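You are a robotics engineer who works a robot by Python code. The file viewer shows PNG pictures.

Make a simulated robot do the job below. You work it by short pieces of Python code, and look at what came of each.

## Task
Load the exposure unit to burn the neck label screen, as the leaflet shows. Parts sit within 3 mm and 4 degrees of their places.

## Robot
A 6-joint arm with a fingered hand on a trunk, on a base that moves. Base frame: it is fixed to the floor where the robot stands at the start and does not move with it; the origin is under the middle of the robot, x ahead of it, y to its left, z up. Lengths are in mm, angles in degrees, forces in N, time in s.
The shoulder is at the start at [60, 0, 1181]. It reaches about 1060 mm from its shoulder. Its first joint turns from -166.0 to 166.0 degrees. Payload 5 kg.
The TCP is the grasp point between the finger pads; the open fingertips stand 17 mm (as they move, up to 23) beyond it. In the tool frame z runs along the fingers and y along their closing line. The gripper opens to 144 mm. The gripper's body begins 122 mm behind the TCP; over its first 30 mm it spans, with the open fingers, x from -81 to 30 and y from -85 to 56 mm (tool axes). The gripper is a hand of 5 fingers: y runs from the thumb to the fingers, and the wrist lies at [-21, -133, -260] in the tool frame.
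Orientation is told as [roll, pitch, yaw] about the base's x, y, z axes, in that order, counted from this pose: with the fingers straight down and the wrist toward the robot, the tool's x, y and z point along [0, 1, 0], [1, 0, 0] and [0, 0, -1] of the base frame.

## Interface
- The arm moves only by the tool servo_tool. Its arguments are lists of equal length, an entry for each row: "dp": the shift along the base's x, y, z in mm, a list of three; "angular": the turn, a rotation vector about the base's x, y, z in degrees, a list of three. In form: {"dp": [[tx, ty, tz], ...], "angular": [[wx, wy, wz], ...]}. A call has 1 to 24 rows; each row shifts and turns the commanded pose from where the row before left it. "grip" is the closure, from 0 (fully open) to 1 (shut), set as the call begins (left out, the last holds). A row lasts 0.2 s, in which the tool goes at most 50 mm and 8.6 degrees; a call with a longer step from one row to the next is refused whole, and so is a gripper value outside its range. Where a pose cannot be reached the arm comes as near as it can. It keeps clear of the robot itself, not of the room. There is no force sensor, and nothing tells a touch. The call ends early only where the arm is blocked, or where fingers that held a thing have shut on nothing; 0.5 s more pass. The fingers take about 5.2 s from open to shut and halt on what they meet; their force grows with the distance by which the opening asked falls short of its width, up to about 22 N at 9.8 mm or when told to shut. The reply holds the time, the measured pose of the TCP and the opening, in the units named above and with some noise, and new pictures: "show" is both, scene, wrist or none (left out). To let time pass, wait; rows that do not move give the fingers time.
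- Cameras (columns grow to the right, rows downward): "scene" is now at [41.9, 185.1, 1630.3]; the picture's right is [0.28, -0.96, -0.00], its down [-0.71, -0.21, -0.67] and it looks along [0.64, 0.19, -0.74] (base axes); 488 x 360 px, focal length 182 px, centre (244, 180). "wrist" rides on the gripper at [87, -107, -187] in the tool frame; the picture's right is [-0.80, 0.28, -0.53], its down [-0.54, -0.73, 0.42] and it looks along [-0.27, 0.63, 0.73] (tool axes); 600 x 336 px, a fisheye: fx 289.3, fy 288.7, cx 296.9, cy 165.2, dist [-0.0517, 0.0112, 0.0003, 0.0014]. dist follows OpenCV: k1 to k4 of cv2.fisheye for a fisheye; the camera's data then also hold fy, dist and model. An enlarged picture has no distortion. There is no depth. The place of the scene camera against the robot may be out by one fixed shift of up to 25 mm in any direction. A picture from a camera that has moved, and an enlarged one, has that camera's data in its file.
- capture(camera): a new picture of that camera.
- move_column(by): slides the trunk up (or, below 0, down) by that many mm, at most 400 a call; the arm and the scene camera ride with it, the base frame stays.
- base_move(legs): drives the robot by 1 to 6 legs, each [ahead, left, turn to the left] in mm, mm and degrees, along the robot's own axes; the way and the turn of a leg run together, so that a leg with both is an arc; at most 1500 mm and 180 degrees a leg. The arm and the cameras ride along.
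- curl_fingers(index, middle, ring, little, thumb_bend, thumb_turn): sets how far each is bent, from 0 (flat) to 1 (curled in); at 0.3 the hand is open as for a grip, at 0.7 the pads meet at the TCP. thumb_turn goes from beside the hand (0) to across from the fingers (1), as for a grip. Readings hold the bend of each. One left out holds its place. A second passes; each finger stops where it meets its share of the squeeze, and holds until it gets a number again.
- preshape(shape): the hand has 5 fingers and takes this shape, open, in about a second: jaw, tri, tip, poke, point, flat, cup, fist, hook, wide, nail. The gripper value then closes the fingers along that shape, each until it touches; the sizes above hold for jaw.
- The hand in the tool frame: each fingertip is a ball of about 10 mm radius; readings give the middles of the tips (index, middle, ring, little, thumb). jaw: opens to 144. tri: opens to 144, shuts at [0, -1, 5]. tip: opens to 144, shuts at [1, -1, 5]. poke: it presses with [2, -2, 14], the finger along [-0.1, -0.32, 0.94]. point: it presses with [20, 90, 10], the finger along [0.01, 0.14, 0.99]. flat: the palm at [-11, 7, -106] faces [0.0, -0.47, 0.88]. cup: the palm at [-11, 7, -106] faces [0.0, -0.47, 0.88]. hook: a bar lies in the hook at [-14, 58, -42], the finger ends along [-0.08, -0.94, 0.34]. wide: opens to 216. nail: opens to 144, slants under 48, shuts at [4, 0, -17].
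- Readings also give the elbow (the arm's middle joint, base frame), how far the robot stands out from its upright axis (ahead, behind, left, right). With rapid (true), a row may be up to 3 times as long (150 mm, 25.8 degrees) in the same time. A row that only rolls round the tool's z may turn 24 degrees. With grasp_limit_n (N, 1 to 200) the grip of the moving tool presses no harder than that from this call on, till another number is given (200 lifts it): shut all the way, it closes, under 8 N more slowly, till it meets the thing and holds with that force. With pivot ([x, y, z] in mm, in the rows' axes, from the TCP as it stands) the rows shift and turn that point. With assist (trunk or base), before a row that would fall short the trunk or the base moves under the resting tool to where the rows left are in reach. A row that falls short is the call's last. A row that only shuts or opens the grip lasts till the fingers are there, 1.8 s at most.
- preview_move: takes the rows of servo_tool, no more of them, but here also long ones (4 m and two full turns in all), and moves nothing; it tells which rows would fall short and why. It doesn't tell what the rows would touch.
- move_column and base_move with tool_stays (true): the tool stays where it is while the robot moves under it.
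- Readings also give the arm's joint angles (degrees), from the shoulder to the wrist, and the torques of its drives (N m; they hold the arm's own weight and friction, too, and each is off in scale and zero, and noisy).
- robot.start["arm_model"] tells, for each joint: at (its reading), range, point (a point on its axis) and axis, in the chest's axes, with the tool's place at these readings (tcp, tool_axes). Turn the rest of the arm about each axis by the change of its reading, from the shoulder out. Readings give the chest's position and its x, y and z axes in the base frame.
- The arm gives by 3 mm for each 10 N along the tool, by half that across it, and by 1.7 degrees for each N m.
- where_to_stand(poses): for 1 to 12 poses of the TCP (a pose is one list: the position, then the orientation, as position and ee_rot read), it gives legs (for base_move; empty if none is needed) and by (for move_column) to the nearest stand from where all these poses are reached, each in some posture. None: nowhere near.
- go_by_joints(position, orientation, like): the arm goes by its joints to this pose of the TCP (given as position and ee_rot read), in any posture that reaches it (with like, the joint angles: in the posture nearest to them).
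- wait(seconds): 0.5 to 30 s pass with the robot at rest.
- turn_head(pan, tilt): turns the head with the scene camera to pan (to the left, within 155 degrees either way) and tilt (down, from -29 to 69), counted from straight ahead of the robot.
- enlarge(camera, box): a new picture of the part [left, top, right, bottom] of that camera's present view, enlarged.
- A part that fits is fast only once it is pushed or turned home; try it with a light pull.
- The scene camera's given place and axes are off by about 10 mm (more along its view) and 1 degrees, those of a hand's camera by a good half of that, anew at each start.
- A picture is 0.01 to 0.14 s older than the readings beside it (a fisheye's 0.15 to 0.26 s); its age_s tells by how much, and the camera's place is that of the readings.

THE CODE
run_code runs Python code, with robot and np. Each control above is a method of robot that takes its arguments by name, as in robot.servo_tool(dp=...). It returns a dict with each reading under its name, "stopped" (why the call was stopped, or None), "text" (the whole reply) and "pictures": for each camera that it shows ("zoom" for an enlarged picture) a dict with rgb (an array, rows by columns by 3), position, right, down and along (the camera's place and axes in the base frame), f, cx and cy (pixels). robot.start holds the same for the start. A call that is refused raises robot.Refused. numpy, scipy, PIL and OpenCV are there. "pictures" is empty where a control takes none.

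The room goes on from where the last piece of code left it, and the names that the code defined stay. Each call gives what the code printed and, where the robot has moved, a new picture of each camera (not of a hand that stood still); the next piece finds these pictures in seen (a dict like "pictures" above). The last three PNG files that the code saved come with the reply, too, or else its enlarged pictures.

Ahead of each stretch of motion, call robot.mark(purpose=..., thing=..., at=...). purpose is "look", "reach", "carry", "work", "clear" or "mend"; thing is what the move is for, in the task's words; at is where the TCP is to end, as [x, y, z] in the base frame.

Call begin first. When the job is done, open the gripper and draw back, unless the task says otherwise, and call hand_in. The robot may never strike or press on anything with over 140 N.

Request:
begin()

```text
The code runs in /workdir/runs/start0.
t: 0.0
position: [439.4, -269.7, 1179.6]
ee_rot: [0.0, -0.1, 0.1]
width: 143.6
shape: jaw
bend: [0.3, 0.3, 0.3, 0.3, 0.3, 0.97]
fingertips: [[9.3, 80.7, 4.8], [-16.1, 82.0, 6.2], [-39.1, 82.2, -0.2], [-60.5, 80.3, -26.8], [0.3, -83.2, 4.1]]
joint angles: [49.9, -9.5, 0.0, 118.4, 20.1, 59.9, -84.1]
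joint torques: [1.12, -21.7, -0.15, -19.94, 2.39, -0.36, 0.11]
elbow: [46.0, 17.1, 1534.9]
trunk travel left (down, up): [-590.0, 0.0]
robot x, y, heading: [-1.8, 1.3, 0.2]
stands out: [547.0, 319.0, 319.0, 359.0]
chest position: [1.2, 0.4, 1181.0]
chest axes: [[1.0, 0.0, -0.0003], [0.0, 1.0, 0.0002], [0.0003, -0.0002, 1.0]]
head pan, tilt: [16.3, 47.9]
at 0 s; pictures: scene, wrist
```

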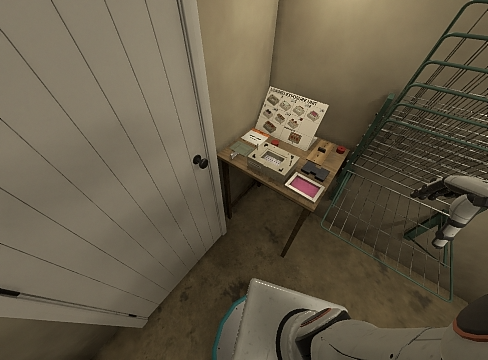

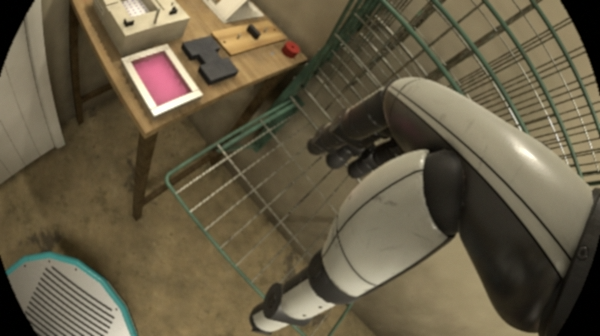

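```python
from PIL import Image
import cv2
print(robot.start.keys())
print(robot.start['arm_model'])
r=robot.enlarge(camera='scene',box=[250,80,335,155]); Image.fromarray(r['pictures']['zoom']['rgb']).save('a.png'); print(r['text'])
print({k:v for k,v in r['pictures']['zoom'].items() if k!='rgb'}, r['pictures']['zoom']['rgb'].shape)
r=robot.enlarge(camera='scene',box=[210,115,355,215]); Image.fromarray(r['pictures']['zoom']['rgb']).save('b.png')
```

```text
dict_keys(['stopped', 'text', 't', 'position', 'ee_rot', 'width', 'shape', 'bend', 'fingertips', 'joint angles', 'joint torques', 'elbow', 'trunk travel left (down, up)', 'robot x, y, heading', 'stands out', 'chest position', 'chest axes', 'head pan, tilt', 'pictures', 'arm_model'])
{'at': [49.86, -9.45, 0.0, 118.37, 20.08, 59.93, -84.11], 'range': [[-164.0, 164.0], [-84.0, 118.0], [0.0, 0.0], [2.0, 147.0], [-164.0, 164.0], [-164.0, 164.0], [-172.0, 172.0]], 'point': [[59.7, 0.2, -171.4], [59.7, 0.2, 0.3], [48.4, 13.6, 104.9], [47.0, 15.2, 355.6], [135.3, -89.5, 350.1], [305.4, -291.2, 259.7], [347.5, -291.2, 203.8]], 'axis': [[0.0003, -0.0002, -1.0], [0.7645, 0.6446, 0.0001], [0.0, 0.0, 0.0], [0.7645, 0.6446, 0.0001], [0.6099, -0.7232, -0.324], [0.9889, 0.0889, 0.1192], [0.6021, -0.0001, -0.7984]], 'slides': [False, False, False, False, False, False, False], 'tcp': [438.8, -270.0, -0.4], 'tool_axes': [[0.0, 1.0, -0.0001], [1.0, 0.0, 0.0003], [0.0003, -0.0001, -1.0]]}
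4.80 times; it has an f, cx and cy of its own
{'position': array([  41.9,  185.1, 1630.3]), 'right': array([ 2.807e-01, -9.598e-01, -3.000e-04]), 'down': array([-0.7125, -0.2082, -0.6701]), 'along': array([ 0.6431,  0.1882, -0.7423]), 'f': 871.3, 'cx': 11.2, 'cy': 480.0, 'age_s': 0.111} (360, 488, 3)
at 0 s; pictures: a.png, b.png
```

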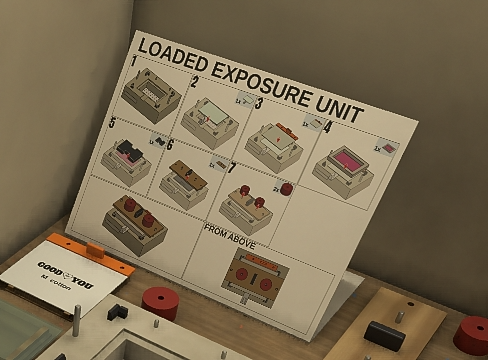

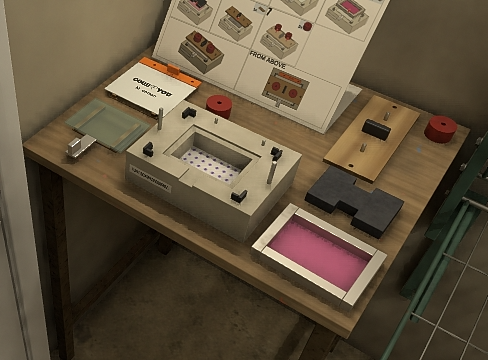

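```python
def zoom(cam,box,name=None,scale=2):
    r=robot.enlarge(camera=cam,box=box); p=r['pictures']['zoom']
    if name:
        im=Image.fromarray(p['rgb']); im=im.resize((int(im.width*scale),int(im.height*scale)),Image.LANCZOS); im.save(name)
    return p
z1=zoom('scene',[260,88,300,118],'a.png')
z2=zoom('scene',[285,95,325,125],'b.png')
z3=zoom('scene',[260,108,310,145],'c.png')
print(z1['f'],z3['f'])
```

```text
2178.2 1766.1
at 0 s; pictures: a.png, b.png, c.png
```

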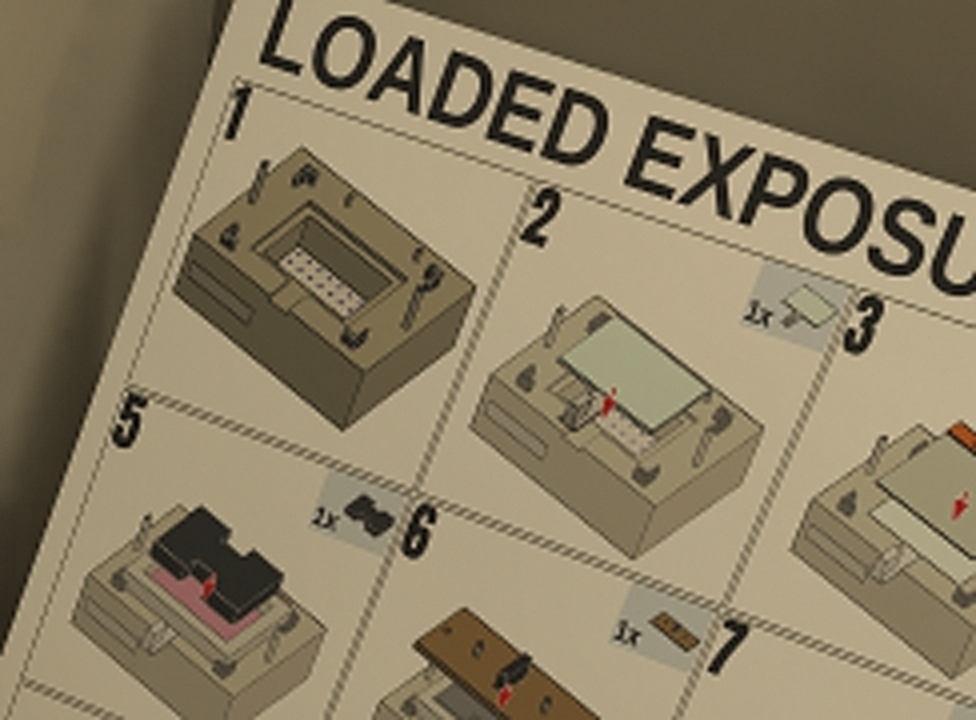

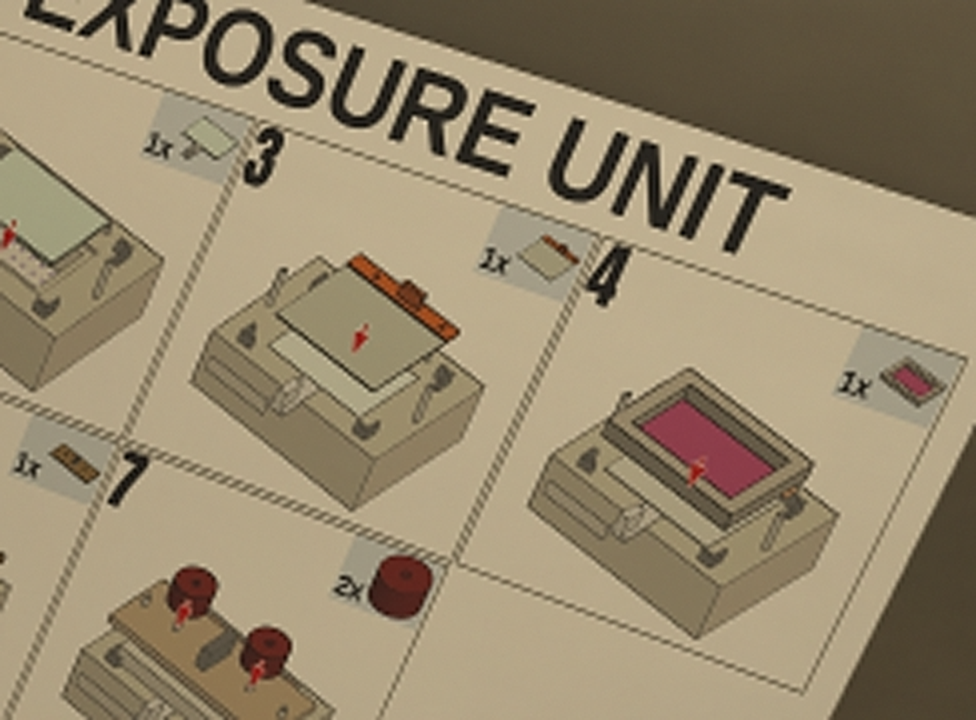

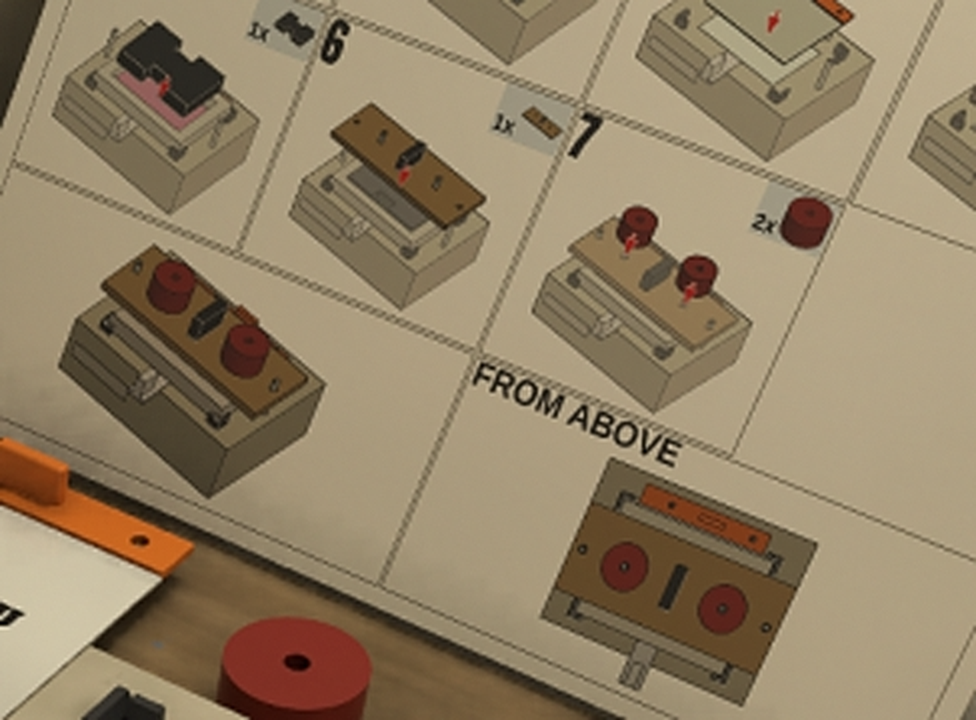

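```python
z1=zoom('scene',[222,125,282,170],'a.png')
z2=zoom('scene',[243,138,307,190],'b.png')
z3=zoom('scene',[280,135,355,208],'c.png')
```

```text
at 0 s; pictures: a.png, b.png, c.png
```

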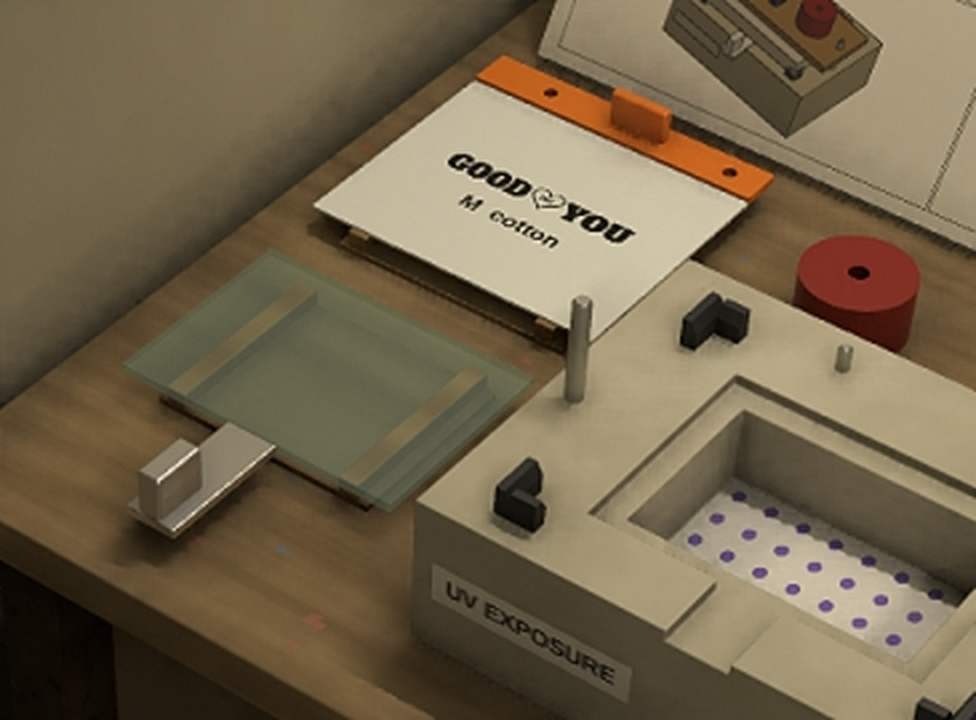

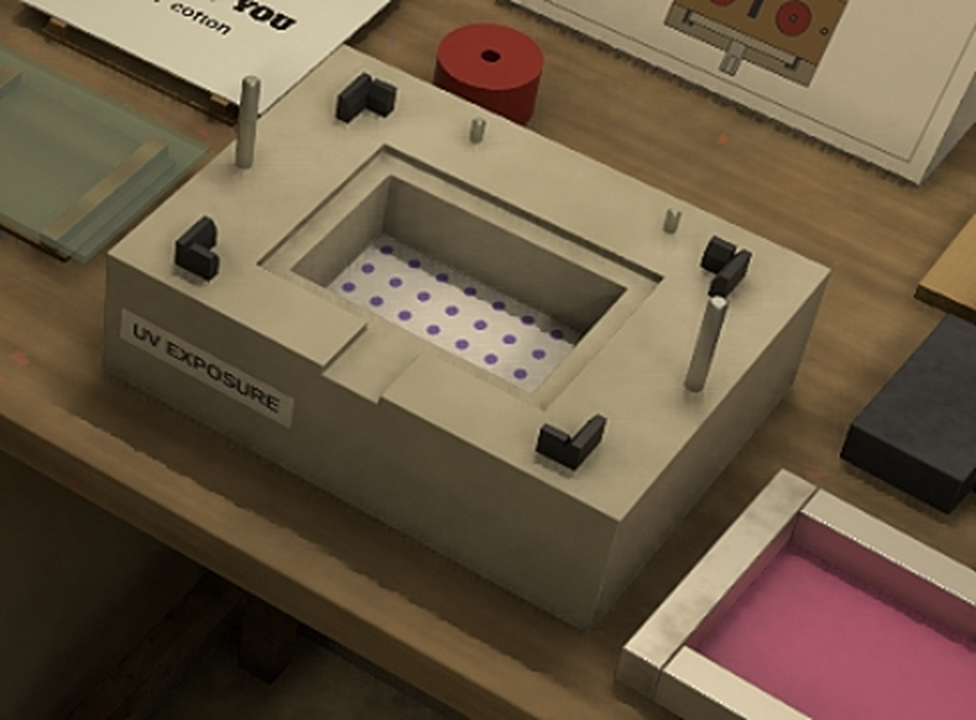

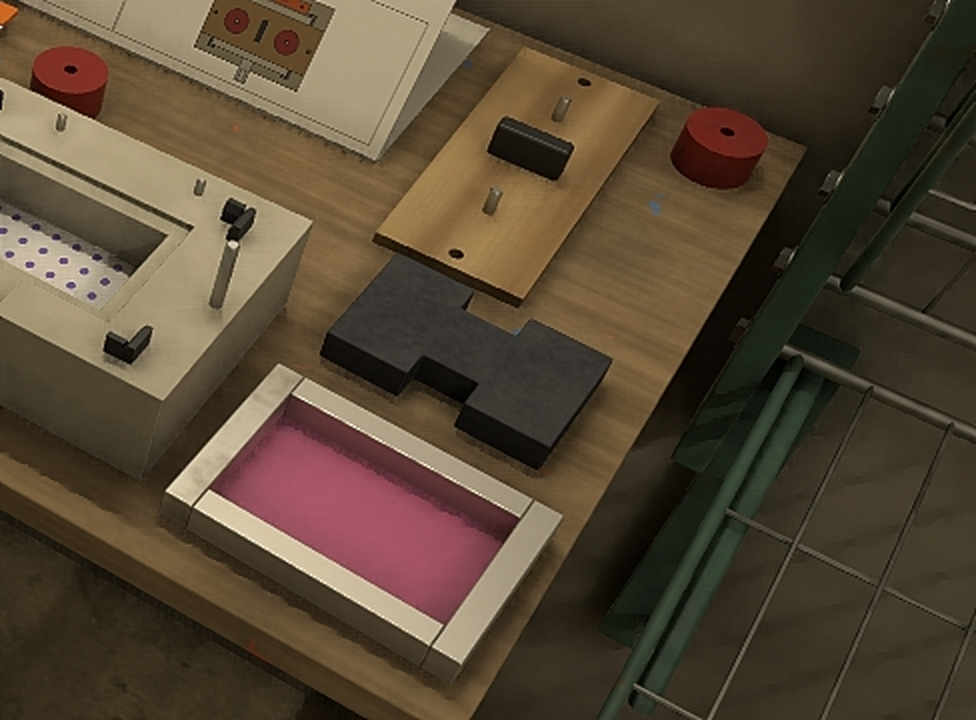

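```python
S0=[z1,z2,z3]
w1=zoom('wrist',[90,0,230,120],'a.png',1.6)
w2=zoom('wrist',[170,0,320,100],'b.png',1.6)
for p in S0+[w1,w2]: print({k:v for k,v in p.items() if k!='rgb'},p['rgb'].shape)
print({k:v for k,v in robot.start['pictures']['wrist'].items() if k!='rgb'})
```

```text
{'position': array([  41.9,  185.1, 1630.3]), 'right': array([ 2.807e-01, -9.598e-01, -3.000e-04]), 'down': array([-0.7125, -0.2082, -0.6701]), 'along': array([ 0.6431,  0.1882, -0.7423]), 'f': 1452.2, 'cx': 180.0, 'cy': 440.0, 'age_s': 0.111} (360, 488, 3)
{'position': array([  41.9,  185.1, 1630.3]), 'right': array([ 2.807e-01, -9.598e-01, -3.000e-04]), 'down': array([-0.7125, -0.2082, -0.6701]), 'along': array([ 0.6431,  0.1882, -0.7423]), 'f': 1256.7, 'cx': 29.4, 'cy': 290.8, 'age_s': 0.111} (360, 488, 3)
{'position': array([  41.9,  185.1, 1630.3]), 'right': array([ 2.807e-01, -9.598e-01, -3.000e-04]), 'down': array([-0.7125, -0.2082, -0.6701]), 'along': array([ 0.6431,  0.1882, -0.7423]), 'f': 895.2, 'cx': -118.5, 'cy': 221.9, 'age_s': 0.111} (360, 488, 3)
{'position': array([ 331.6, -182.6, 1367.5]), 'right': array([ 0.2843, -0.7951,  0.5357]), 'down': array([-0.7261, -0.5435, -0.4213]), 'along': array([ 0.6261, -0.2692, -0.7318]), 'f': 702.2, 'cx': 767.3, 'cy': 663.4, 'age_s': 0.252} (600, 600, 3)
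{'position': array([ 331.6, -182.6, 1367.5]), 'right': array([ 0.2843, -0.7951,  0.5357]), 'down': array([-0.7261, -0.5435, -0.4213]), 'along': array([ 0.6261, -0.2692, -0.7318]), 'f': 927.9, 'cx': 514.3, 'cy': 742.5, 'age_s': 0.252} (600, 600, 3)
{'position': array([ 331.6, -182.6, 1367.5]), 'right': array([ 0.2843, -0.7951,  0.5357]), 'down': array([-0.7261, -0.5435, -0.4213]), 'along': array([ 0.6261, -0.2692, -0.7318]), 'f': 289.3, 'cx': 296.9, 'cy': 165.2, 'fy': 288.7, 'dist': array([-0.0517,  0.0112,  0.0003,  0.0014]), 'model': 'fisheye', 'age_s': 0.252}
at 0 s; pictures: a.png, b.png
```

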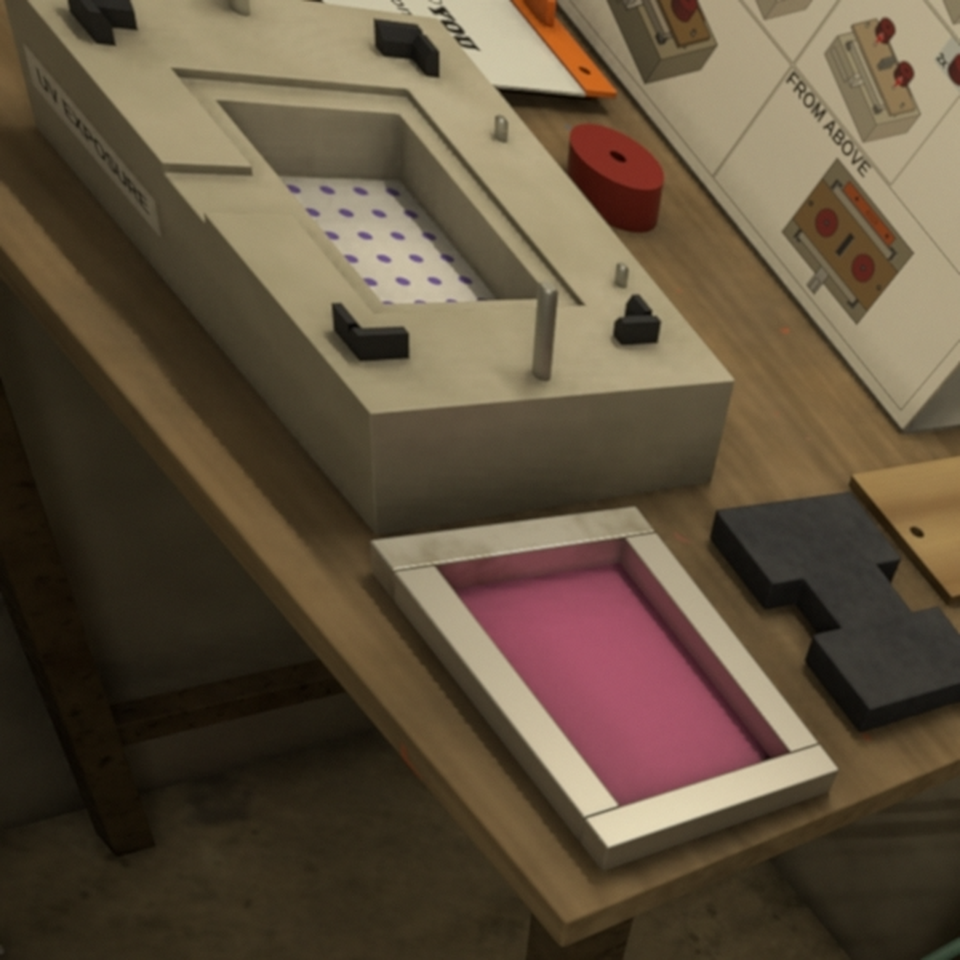

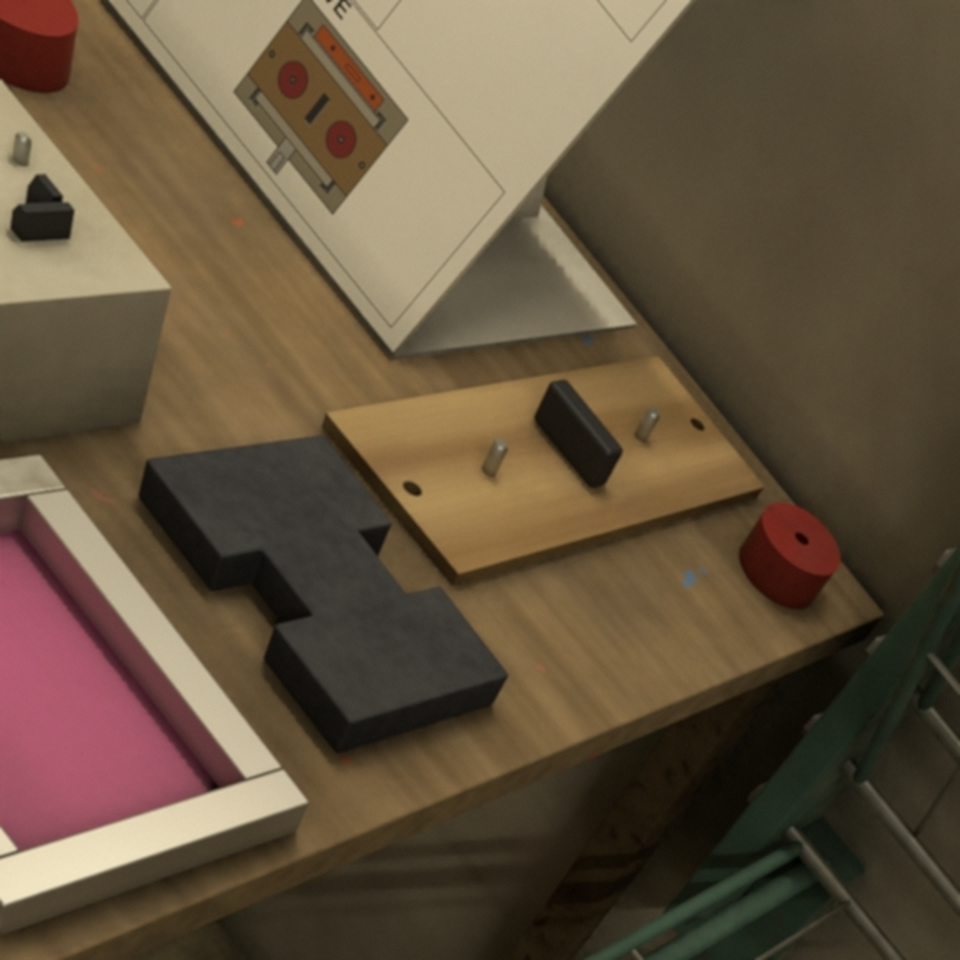

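```python
np.set_printoptions(precision=1,suppress=True,linewidth=160)
def ray(p,u,v,s=1):
    u=(u+0.5)/s-0.5; v=(v+0.5)/s-0.5
    if p.get('model')=='fisheye':
        K=np.array([[p['f'],0,p['cx']],[0,p['fy'],p['cy']],[0,0,1]])
        x,y=cv2.fisheye.undistortPoints(np.array([[[u,v]]],float),K,np.array(p['dist'],float))[0,0]
    else:
        x=(u-p['cx'])/p['f']; y=(v-p['cy'])/p['f']
    d=x*np.array(p['right'])+y*np.array(p['down'])+np.array(p['along'])
    return np.array(p['position'],float),d/np.linalg.norm(d)
def tri(*rays):
    A=np.zeros((3,3));b=np.zeros(3)
    for o,d in rays:
        M=np.eye(3)-np.outer(d,d);A+=M;b+=M@o
    X=np.linalg.solve(A,b)
    return X,[round(float(np.linalg.norm(np.cross(X-o,d))),1) for o,d in rays]
def onz(p,u,v,z,s=1):
    o,d=ray(p,u,v,s); return o+d*(z-o[2])/d[2]
M=[('unit FR top',(z2,620,521),(w1,372,414)),('unit BR top',(z2,829,270),(w1,733,380)),('unit FR bot',(z2,588,630),(w1,377,535)),
('post R base',(z2,694,389),(w1,541,376)),('post R top',(z2,719,300),(w1,547,289)),('recess BL',(z2,386,145),(w1,410,90)),('recess FL',(z2,259,264),(w1,173,68)),
('screen FL',(z3,165,492),(w1,372,542)),('screen BR',(z3,563,515),(w1,837,769)),('screen FR',(z3,463,664),(w1,608,848)),('screen BL',(z3,280,364),(w1,636,508)),
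('weight1',(z2,491,56),(w1,618,156)),('weight2',(z3,727,131),(w2,802,538)),('table BR',(z3,806,148),(w2,884,614)),('lid hole near',(z3,456,254),(w2,412,489)),('lid hole far',(z3,584,82),(w2,698,424))]
for n,a,b in M: print(n,*tri(ray(*a,2),ray(*b,1.6)))
```

```text
unit FR top [774.4 163.8 891.3] [2.4, 2.4]
unit BR top [966.4  94.8 886.1] [1.0, 1.0]
unit FR bot [779.1 165.5 814.9] [4.7, 4.7]
post R base [865.2 144.2 889.9] [0.3, 0.3]
post R top [862.4 143.6 941.9] [1.0, 1.0]
recess BL [982.4 301.8 897.3] [0.4, 0.4]
recess FL [877.5 338.3 900.3] [2.1, 2.1]
screen FL [756.1 150.7 834.9] [3.5, 3.5]
screen BR [827.4 -79.5 811.3] [2.2, 2.2]
screen FR [687.2 -23.4 822.4] [5.3, 5.3]
screen BL [889.   96.1 830.4] [1.3, 1.3]
weight1 [1131.   271.8  850.6] [0.4, 0.4]
weight2 [1252.3 -200.1  815.6] [7.6, 7.6]
table BR [1313.1 -278.2  772.7] [9.4, 9.4]
lid hole near [1059.6  -12.7  807.2] [1.9, 1.9]
lid hole far [1300.6 -103.7  804. ] [6.6, 6.6]
at 0 s; pictures: none, as the robot has not moved
```

```python
sc=robot.start['pictures']['scene']; wr=robot.start['pictures']['wrist']
for n,u,v,z in [('door a',142,327,0),('door b',226,233,0),('leg FL',228,218,0),('leg FR',282,256,0),('tab FL',217,153,810),('tab FR',314,209,810),('tab BR',350,150,810),('base',248,297,300)]:
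    print(n,onz(sc,u,v,z))
for n,a,b in [('rack corner',(sc,321,225),(wr,167,180)),('leg FR',(sc,282,256),(wr,137,219))]:
    print(n,*tri(ray(*a),ray(*b)))
za=zoom('scene',[290,0,488,330],'a.png',2.5)
zb=zoom('scene',[100,130,400,360],'b.png',2)
zc=zoom('scene',[300,150,488,320],'c.png',2)
```

```text
door a [-74.5 894.3   0. ]
door b [749.7 572.    0. ]
leg FL [908.6 608.5   0. ]
leg FR [685.   25.8   0. ]
tab FL [944.9 647.2 810. ]
tab FR [657.5 -22.7 810. ]
tab BR [1242.8 -253.7  810. ]
base [257.1 222.3 300. ]
rack corner [ 663.3 -113.1  643.4] [13.7, 13.7]
leg FR [ 736.4   -5.7 -185.3] [24.6, 24.6]
at 0 s; pictures: a.png, b.png, c.png
```

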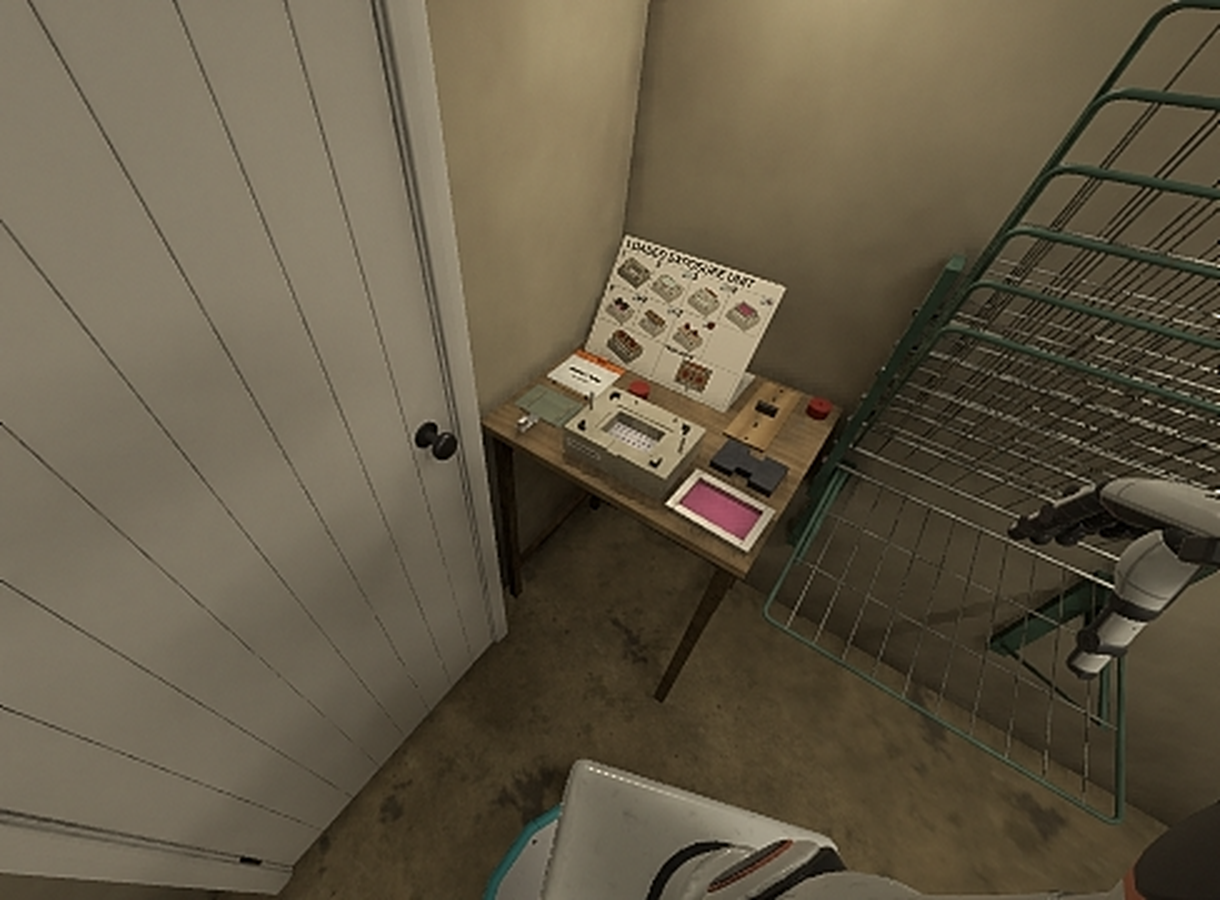

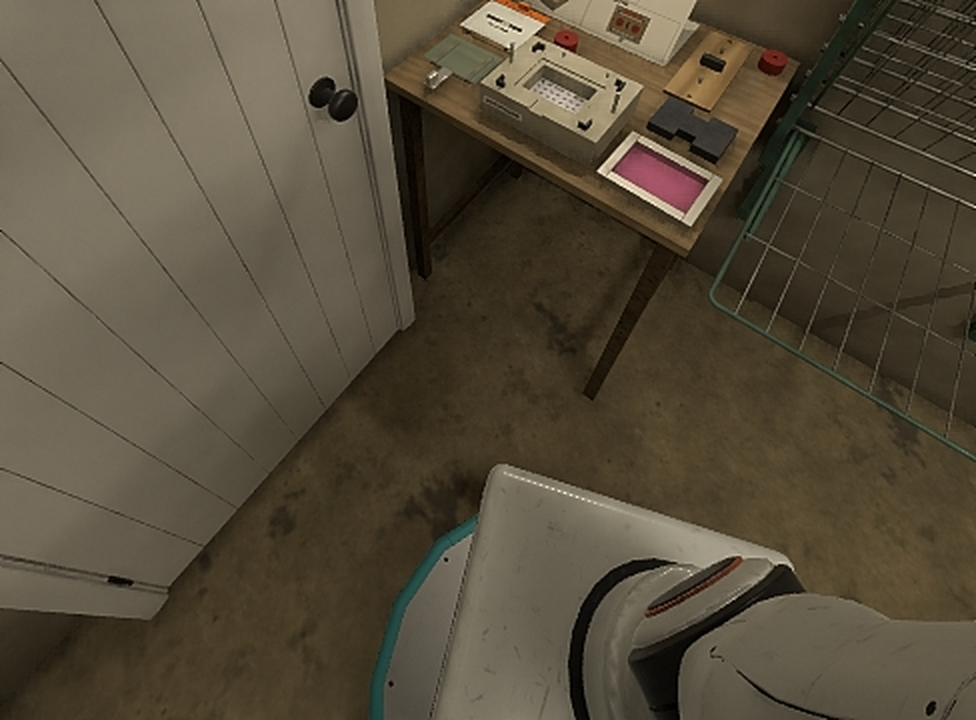

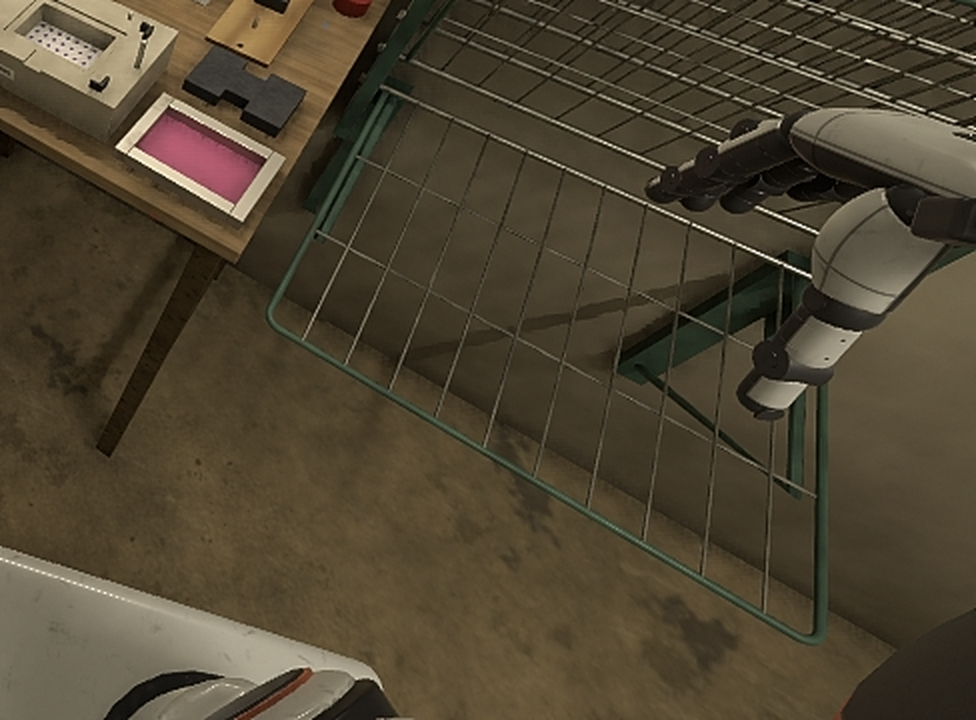

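```python
from scipy.spatial.transform import Rotation as Ro
from scipy.optimize import least_squares
def Rz(a): return Ro.from_euler('z',a,degrees=True).as_matrix()
TH=-22
def T(p): return Rz(TH).T@np.array(p,float)
def B(p): return Rz(TH)@np.array(p,float)
for n,p,u,v,z,s in [('door a',zb,170,588,0,2),('door a frame',zb,151,619,0,2),('door b',zb,402,330,0,2),('door frame end',zb,415,322,0,2),('leg FL',zb,425,279,0,2),('leg FR',zb,594,400,0,2),('leg FR l',zb,583,394,0,2),
 ('tab FL',zb,386,76,800,2),('tab FR',zb,688,252,800,2),('tab BR',zb,800,62,800,2),
 ('unit FL',z2,107,254,880,2),('unit FR',z2,620,521,880,2),('unit BR',z2,829,270,880,2),('unit BL',z2,344,45,880,2),
 ('glass tab',z1,170,462,845,2),('film tab',z1,641,100,835,2),('w1',z2,491,56,835,2),('w2',z3,727,131,835,2),('lid handle',z3,536,133,835,2),('foam',z3,468,346,820,2),('screen',z3,362,505,820,2)]:
    print(n,T(onz(p,u,v,z,s)))
def onv(p,u,v,vv,s=1):
    o,d=ray(p,u,v,s);o=T(o);d=T(d);return o+d*(vv-o[1])/d[1]
print('rose',onv(zb,322,93,812,2),'knob',onv(zb,343,106,755,2))
for z in (200,250,300,350): print(z,[np.linalg.norm(onz(zb,u,v,z,2)[:2]).round() for u,v in[(477,516),(440,538),(400,588),(372,680)]],[np.linalg.norm(onz(wr,u,v,z)[:2]).round() for u,v in[(8,268),(50,253),(100,276),(135,330)]])
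for z in (950,1010): print(z,onz(zb,497,463,z,2),onz(zb,788,553,z,2))
print('wrist door',T(onz(wr,62,146,0)),T(onz(wr,2,183,0)),'leg',T(onz(wr,137,219,0)),T(onz(wr,81,123,0)))
```

```text
door a [-347.3  813.9    0. ]
door a frame [-404.9  797.5    0. ]
door b [442.7 823.    0. ]
door frame end [486.4 809.5   0. ]
leg FL [617.2 883.7   0. ]
leg FR [622.8 262.    0. ]
leg FR l [618.  294.5   0. ]
tab FL [634.2 953.5 800. ]
tab FR [617.3 223.4 800. ]
tab BR [1265.2  235.   800. ]
unit FL [672.6 715.  880. ]
unit FR [670.3 447.2 880. ]
unit BR [866.4 451.6 880. ]
unit BL [871.8 719.3 880. ]
glass tab [661.6 835.7 845. ]
film tab [1019.3  842.5  835. ]
w1 [965.7 685.2 835. ]
w2 [1192.3  280.9  835. ]
lid handle [1106.1  386.5  835. ]
foam [890.1 338.7 820. ]
screen [724.8 332.9 820. ]
rose [ 370.  812. 1010.] knob [ 364.8  755.  1017.5]
200 [np.float64(371.0), np.float64(377.0), np.float64(374.0), np.float64(356.0)] [np.float64(332.0), np.float64(333.0), np.float64(333.0), np.float64(330.0)]
250 [np.float64(363.0), np.float64(370.0), np.float64(368.0), np.float64(350.0)] [np.float64(315.0), np.float64(327.0), np.float64(334.0), np.float64(331.0)]
300 [np.float64(356.0), np.float64(363.0), np.float64(361.0), np.float64(344.0)] [np.float64(299.0), np.float64(321.0), np.float64(335.0), np.float64(332.0)]
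350 [np.float64(348.0), np.float64(356.0), np.float64(355.0), np.float64(338.0)] [np.float64(284.0), np.float64(316.0), np.float64(336.0), np.float64(334.0)]
950 [210.3 203.6 950. ] [212.9 -93.1 950. ]
1010 [ 195.4  202.  1010. ] [ 197.8  -68.6 1010. ]
wrist door [481.4 758.1   0. ] [ 75.8 768.8   0. ] leg [635.9 214.1   0. ] [637. 826.   0.]
at 0 s; pictures: none, as the robot has not moved
```

```python
R0=np.array([[0,1,0],[1,0,0],[0,0,-1.]]).T
def Rof(e): return Ro.from_euler('xyz',e,degrees=True).as_matrix()@R0
def eul(R): return Ro.from_matrix(R@R0.T).as_euler('xyz',degrees=True)
AM=robot.start['arm_model']
def fk(q):
    Tm=np.eye(4);pts=[]
    for i in range(7):
        ax=np.array(AM['axis'][i]);p=np.array(AM['point'][i])
        pts.append(Tm[:3,:3]@p+Tm[:3,3])
        R=Ro.from_rotvec(ax*np.radians(q[i]-AM['at'][i])).as_matrix()
        A=np.eye(4);A[:3,:3]=R;A[:3,3]=p-R@p;Tm=Tm@A
    return Tm[:3,:3]@np.array(AM['tcp'])+Tm[:3,3],Tm[:3,:3]@np.array(AM['tool_axes']).T,np.array(pts)
def ik(p,R,q0):
    idx=[0,1,3,4,5,6]
    def f(x):
        q=np.zeros(7);q[idx]=x;a,b,_=fk(q)
        return np.r_[a-p,300*Ro.from_matrix(b@R.T).as_rotvec()]
    s=least_squares(f,np.array(q0,float)[idx]);q=np.zeros(7);q[idx]=s.x
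    return q,np.linalg.norm(s.fun)
def track(q,p1,R1,n=12):
    p0,Ra,_=fk(q);rv=Ro.from_matrix(R1@Ra.T).as_rotvec();qs=[];E=0
    for t in np.linspace(0,1,n+1)[1:]:
        q,e=ik(p0+(np.array(p1)-p0)*t,Ro.from_rotvec(rv*t).as_matrix()@Ra,q);qs.append(q);E=max(E,e)
    return q,np.array(qs),E
st=np.array([280,395,1181])
for dz in (0,-150):
  q=np.array(AM['at']);print('trunk',dz)
  for n,p,y in [('pre',(680,395,1180+dz),90),('glass',(662,805,835),90),('glass put',(662,555,895),90),('film',(1020,812,830),0),('film put',(850,555,895),0),('screen',(725,305,815),0),('screen put',(760,555,900),0),('foam',(890,310,815),0),('lid',(1106,358,830),0),('lid put',(760,555,930),90),('w1',(966,655,820),90),('w1 put',(760,610,940),90),('w2',(1192,250,820),0)]:
    q,qs,E=track(q,np.array(p)-st-[0,0,dz],Rof([0,0,y]));print(n,q,round(E,1),'wrist',fk(q)[2][5]+st+[0,0,dz])
```

```text
trunk 0
pre [  20.3   -8.7    0.   117.8    1.6  104.5 -150.2] 0.0 wrist [ 701.3  261.7 1440.1]
glass [ -38.8   34.5    0.   120.6   82.4   32.4 -143.8] 0.0 wrist [ 683.3  671.7 1095.1]
glass put [  -4.4   16.1    0.   138.9   50.9   48.9 -153.8] 0.0 wrist [ 683.3  421.6 1155.1]
film [ -35.9   61.6    0.    66.9  303.9   33.  -294.4] 0.0 wrist [ 886.6  790.8 1090.1]
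film put [ -20.2   21.9    0.   129.1  238.9   15.6 -229.7] 0.0 wrist [ 716.6  533.8 1155.1]
screen [  23.9   26.9    0.   147.3  143.    36.8 -184.9] 0.0 wrist [ 591.6  283.7 1075.1]
screen put [ -25.8   12.5    0.   143.3  232.2   20.9 -220.3] 0.0 wrist [ 626.6  533.8 1160.1]
foam [  14.3   36.6    0.   121.7  144.    19.4 -166.4] 0.0 wrist [ 756.6  288.7 1075.1]
lid [  5.3  55.8   0.   78.5  17.   10.9 -26.4] 0.0 wrist [ 972.7  336.8 1090.1]
lid put [  -3.4   21.5    0.   121.8   38.2   56.7 -142.5] 0.0 wrist [ 781.3  421.7 1190.1]
w1 [ -11.    60.3    0.    71.2   32.2   60.9 -127.5] 0.0 wrist [ 987.3  521.7 1080.1]
w1 put [ -10.4   21.1    0.   120.5   41.    53.8 -136.2] 0.0 wrist [ 781.3  476.7 1200.1]
w2 [ 13.   76.3   0.   40.    8.2  32.9 -33.6] 0.0 wrist [1058.7  228.8 1080.1]
trunk -150
pre [  20.3   -8.7    0.   117.8    1.6  104.5 -150.2] 0.0 wrist [ 701.3  261.7 1290.1]
glass [ -38.8   14.8    0.   121.3   49.    38.6 -109. ] 0.0 wrist [ 683.2  671.7 1095.1]
glass put [  -4.4   -5.7    0.   135.4   27.5   66.8 -132. ] 0.0 wrist [ 683.3  421.7 1155.1]
film [-35.9  48.3   0.   68.1 -46.6  43.7  47.9] 0.0 wrist [ 886.6  790.8 1090.1]
film put [-20.2   3.1   0.  125.9 -43.7  22.8  46.9] 0.0 wrist [ 716.6  533.8 1155.1]
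screen [  23.9   -5.3    0.   149.9   82.8   16.3 -110.4] 0.0 wrist [ 591.7  283.8 1075.1]
screen put [-25.8 -10.5   0.  139.2 -49.3  26.3  54.8] 0.0 wrist [ 626.6  533.8 1160.1]
foam [ 14.3  15.8   0.  123.6  59.8  11.2 -76.6] 0.0 wrist [ 756.7  288.8 1075.1]
lid [  5.3  41.7   0.   79.5   2.   25.6 -18.5] 0.0 wrist [ 972.7  336.8 1090.1]
lid put [  -3.4    6.     0.   116.7   22.1   73.6 -129.3] 0.0 wrist [ 781.3  421.7 1190.1]
w1 [ -11.    46.4    0.    73.    23.    71.2 -120.4] 0.0 wrist [ 987.3  521.7 1080.1]
w1 put [ -10.4    6.3    0.   114.8   24.    70.1 -121.9] 0.0 wrist [ 781.3  476.7 1200.1]
w2 [ 13.   63.1   0.   43.1   1.1  44.5 -32. ] 0.0 wrist [1058.7  228.8 1080.1]
at 0 s; pictures: none, as the robot has not moved
```

```python
last=robot.start; LOG=[]
def upd(r):
    global last
    if 'position' in r: last=r; LOG.append({k:v for k,v in r.items() if k!='pictures'})
    if r.get('stopped'): print('STOPPED',r['stopped'])
    return r
def cur(): return T(last['position']),Rz(TH).T@Rof(last['ee_rot'])
def show():
    p,R=cur();print('T pos',p,'rot',eul(R),'w',last['width'],'q',last['joint angles'],'tq',last['joint torques'])
def rows(wps,step=40,astep=7,start=None,ease=True):
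    # wps: list of (p,R) in table axes; returns rows in base axes
    p,R=start or cur(); P=[p];Rs=[R];L=[0]
    for a,b in wps:
        a=np.array(a,float); b=Rs[-1] if b is None else (Rof(b) if np.ndim(b)==1 else b)
        L.append(L[-1]+max(1e-6,np.linalg.norm(a-P[-1])/step,np.degrees(Ro.from_matrix(b@Rs[-1].T).magnitude())/astep));P.append(a);Rs.append(b)
    n=max(1,int(np.ceil(L[-1])))
    w=np.ones(n)
    if ease and n>=2: w=np.r_[.5,np.ones(n-1),.5]
    ts=np.r_[0,np.cumsum(w)/w.sum()*L[-1]];out=[]
    for t in ts:
        i=min(max(np.searchsorted(L,t)-1,0),len(L)-2);f=(t-L[i])/(L[i+1]-L[i])
        out.append((P[i]+(P[i+1]-P[i])*f,Ro.from_rotvec(Ro.from_matrix(Rs[i+1]@Rs[i].T).as_rotvec()*f).as_matrix()@Rs[i]))
    dp=[B(b[0]-a[0]).tolist() for a,b in zip(out,out[1:])]
    an=[B(np.degrees(Ro.from_matrix(b[1]@a[1].T).as_rotvec())).tolist() for a,b in zip(out,out[1:])]
    return dp,an
def go(wps,step=40,astep=7,start=None,ease=True,**kw):
    dp,an=rows(wps,step,astep,start,ease)
    for i in range(0,len(dp),24):
        r=upd(robot.servo_tool(dp=dp[i:i+24],angular=an[i:i+24],**kw))
        if r.get('stopped'): print(r['text']);break
    show();return r
def pv(wps,step=100,astep=20):
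    dp,an=rows(wps,step,astep);print(robot.preview_move(dp=dp[:24],angular=an[:24])['text'])
def mark(pu,th,p): robot.mark(purpose=pu,thing=th,at=B(p).tolist())
robot.mark(purpose='reach',thing='glass',at=B([680,395,1180]).tolist())
go([(T([400,0,1180]),[0,0,90-TH])],step=45,astep=8.2,grip=0.65)
b=B([280,395,0])
r=upd(robot.base_move(legs=[[b[0],b[1],0],[0,0,TH]])) if False else None
# an arc leg: chord direction is the leg direction turned by half the turn
h=np.radians(TH)/2; leg=Rz(-TH/2)@b*(h/np.sin(h)); print(b,leg)
print(last['text'])
```

```text
T pos [ 371.3  149.5 1178.6] rot [ -0.2  -0.1 111.9] w 50.7 q [20.5, -8.9, 0.0, 118.0, 1.8, 104.3, -150.3] tq [0.85, -17.2, -0.33, -17.39, 2.88, 2.63, 0.08]
[407.6 261.3   0. ] [352.4 336.4   0. ]
t: 3.0
position: [400.3, -0.5, 1178.6]
ee_rot: [-0.2, -0.1, 89.9]
width: 50.7
shape: jaw
bend: [0.56, 0.56, 0.56, 0.56, 0.56, 1.0]
fingertips: [[7.9, 35.1, 5.1], [-16.2, 35.4, 5.1], [-39.4, 35.6, 0.3], [-60.1, 39.1, -17.1], [-0.1, -37.4, 4.3]]
joint angles: [20.5, -8.9, 0.0, 118.0, 1.8, 104.3, -150.3]
joint torques: [0.85, -17.2, -0.33, -17.39, 2.88, 2.63, 0.08]
elbow: [48.1, 4.7, 1536.8]
joints allow a turn about the tool's z of: [80.0, -20.0]
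trunk travel left (down, up): [-590.0, 0.0]
robot x, y, heading: [-1.8, 1.3, 0.2]
stands out: [489.0, 319.0, 319.0, 319.0]
chest position: [1.3, 0.9, 1181.0]
chest axes: [[1.0, 0.0, -0.0004], [0.0, 1.0, -0.0003], [0.0004, 0.0003, 1.0]]
head pan, tilt: [16.3, 47.9]
at 3 s; pictures: scene, wrist
```

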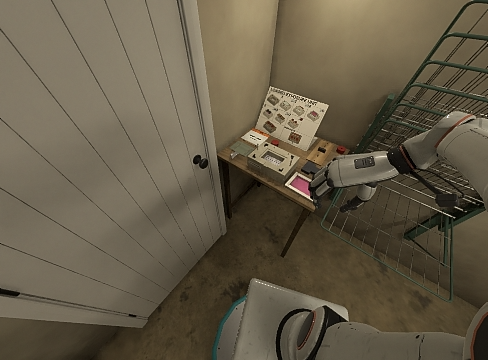

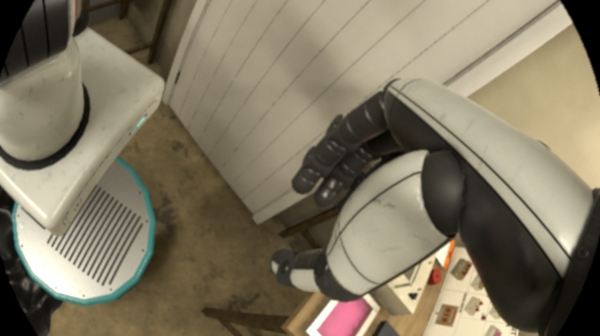

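```python
wv=seen['wrist']
for n,u,v in [('door a',170,107),('door b',253,215),('frame',256,224),('leg FR',203,312)]: print(n,T(onz(wv,u,v,0)))
for z in (200,250,300): print(z,[np.linalg.norm(onz(wv,u,v,z)[:2]).round() for u,v in[(124,158),(150,192),(157,235),(130,290),(87,305),(47,296),(14,255)]])
za=zoom('wrist',[120,90,360,336],'a.png',1.5)
```

```text
door a [-373.5  806.3    0. ]
door b [413.7 806.9   0. ]
frame [461.  784.8   0. ]
leg FR [602.3 237.3   0. ]
200 [np.float64(375.0), np.float64(363.0), np.float64(343.0), np.float64(313.0), np.float64(297.0), np.float64(313.0), np.float64(330.0)]
250 [np.float64(355.0), np.float64(350.0), np.float64(337.0), np.float64(313.0), np.float64(296.0), np.float64(305.0), np.float64(313.0)]
300 [np.float64(334.0), np.float64(338.0), np.float64(332.0), np.float64(314.0), np.float64(295.0), np.float64(298.0), np.float64(295.0)]
at 3 s; pictures: a.png
```

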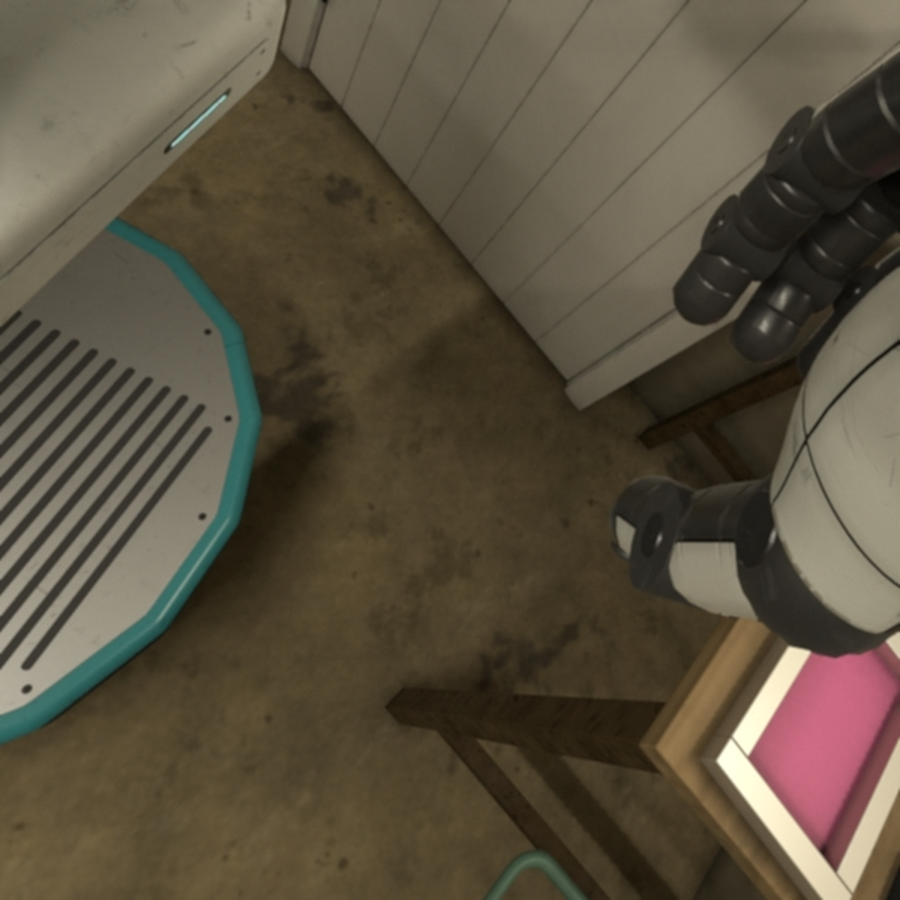

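```python
mark('reach','glass',[670,405,1180])
r=upd(robot.base_move(legs=[[0,0,TH],[270,405,0]]));print(r['text']);show()
print(T(r['chest position']))
```

```text
t: 7.1
position: [769.5, 124.4, 1179.6]
ee_rot: [0.0, 0.2, 68.0]
width: 50.7
shape: jaw
bend: [0.56, 0.56, 0.56, 0.56, 0.56, 1.0]
fingertips: [[7.9, 35.1, 5.1], [-16.2, 35.4, 5.1], [-39.4, 35.6, 0.3], [-60.1, 39.1, -17.1], [-0.1, -37.4, 4.3]]
joint angles: [20.4, -8.9, 0.0, 117.9, 1.6, 104.3, -150.0]
joint torques: [0.99, -18.83, -0.06, -16.18, 2.93, 2.35, 0.08]
elbow: [443.0, 264.4, 1536.4]
trunk travel left (down, up): [-590.0, 0.0]
robot x, y, heading: [398.6, 274.4, -21.7]
stands out: [489.0, 319.0, 319.0, 319.0]
chest position: [398.0, 274.6, 1181.1]
chest axes: [[0.9288, -0.3706, -0.0001], [0.3706, 0.9288, 0.0001], [0.0, -0.0001, 1.0]]
head pan, tilt: [16.3, 47.9]
T pos [ 666.9  403.6 1179.6] rot [ 0.   0.2 90. ] w 50.7 q [20.4, -8.9, 0.0, 117.9, 1.6, 104.3, -150.0] tq [0.99, -18.83, -0.06, -16.18, 2.93, 2.35, 0.08]
[ 266.2  403.7 1181.1]
at 7 s; pictures: scene, wrist
```

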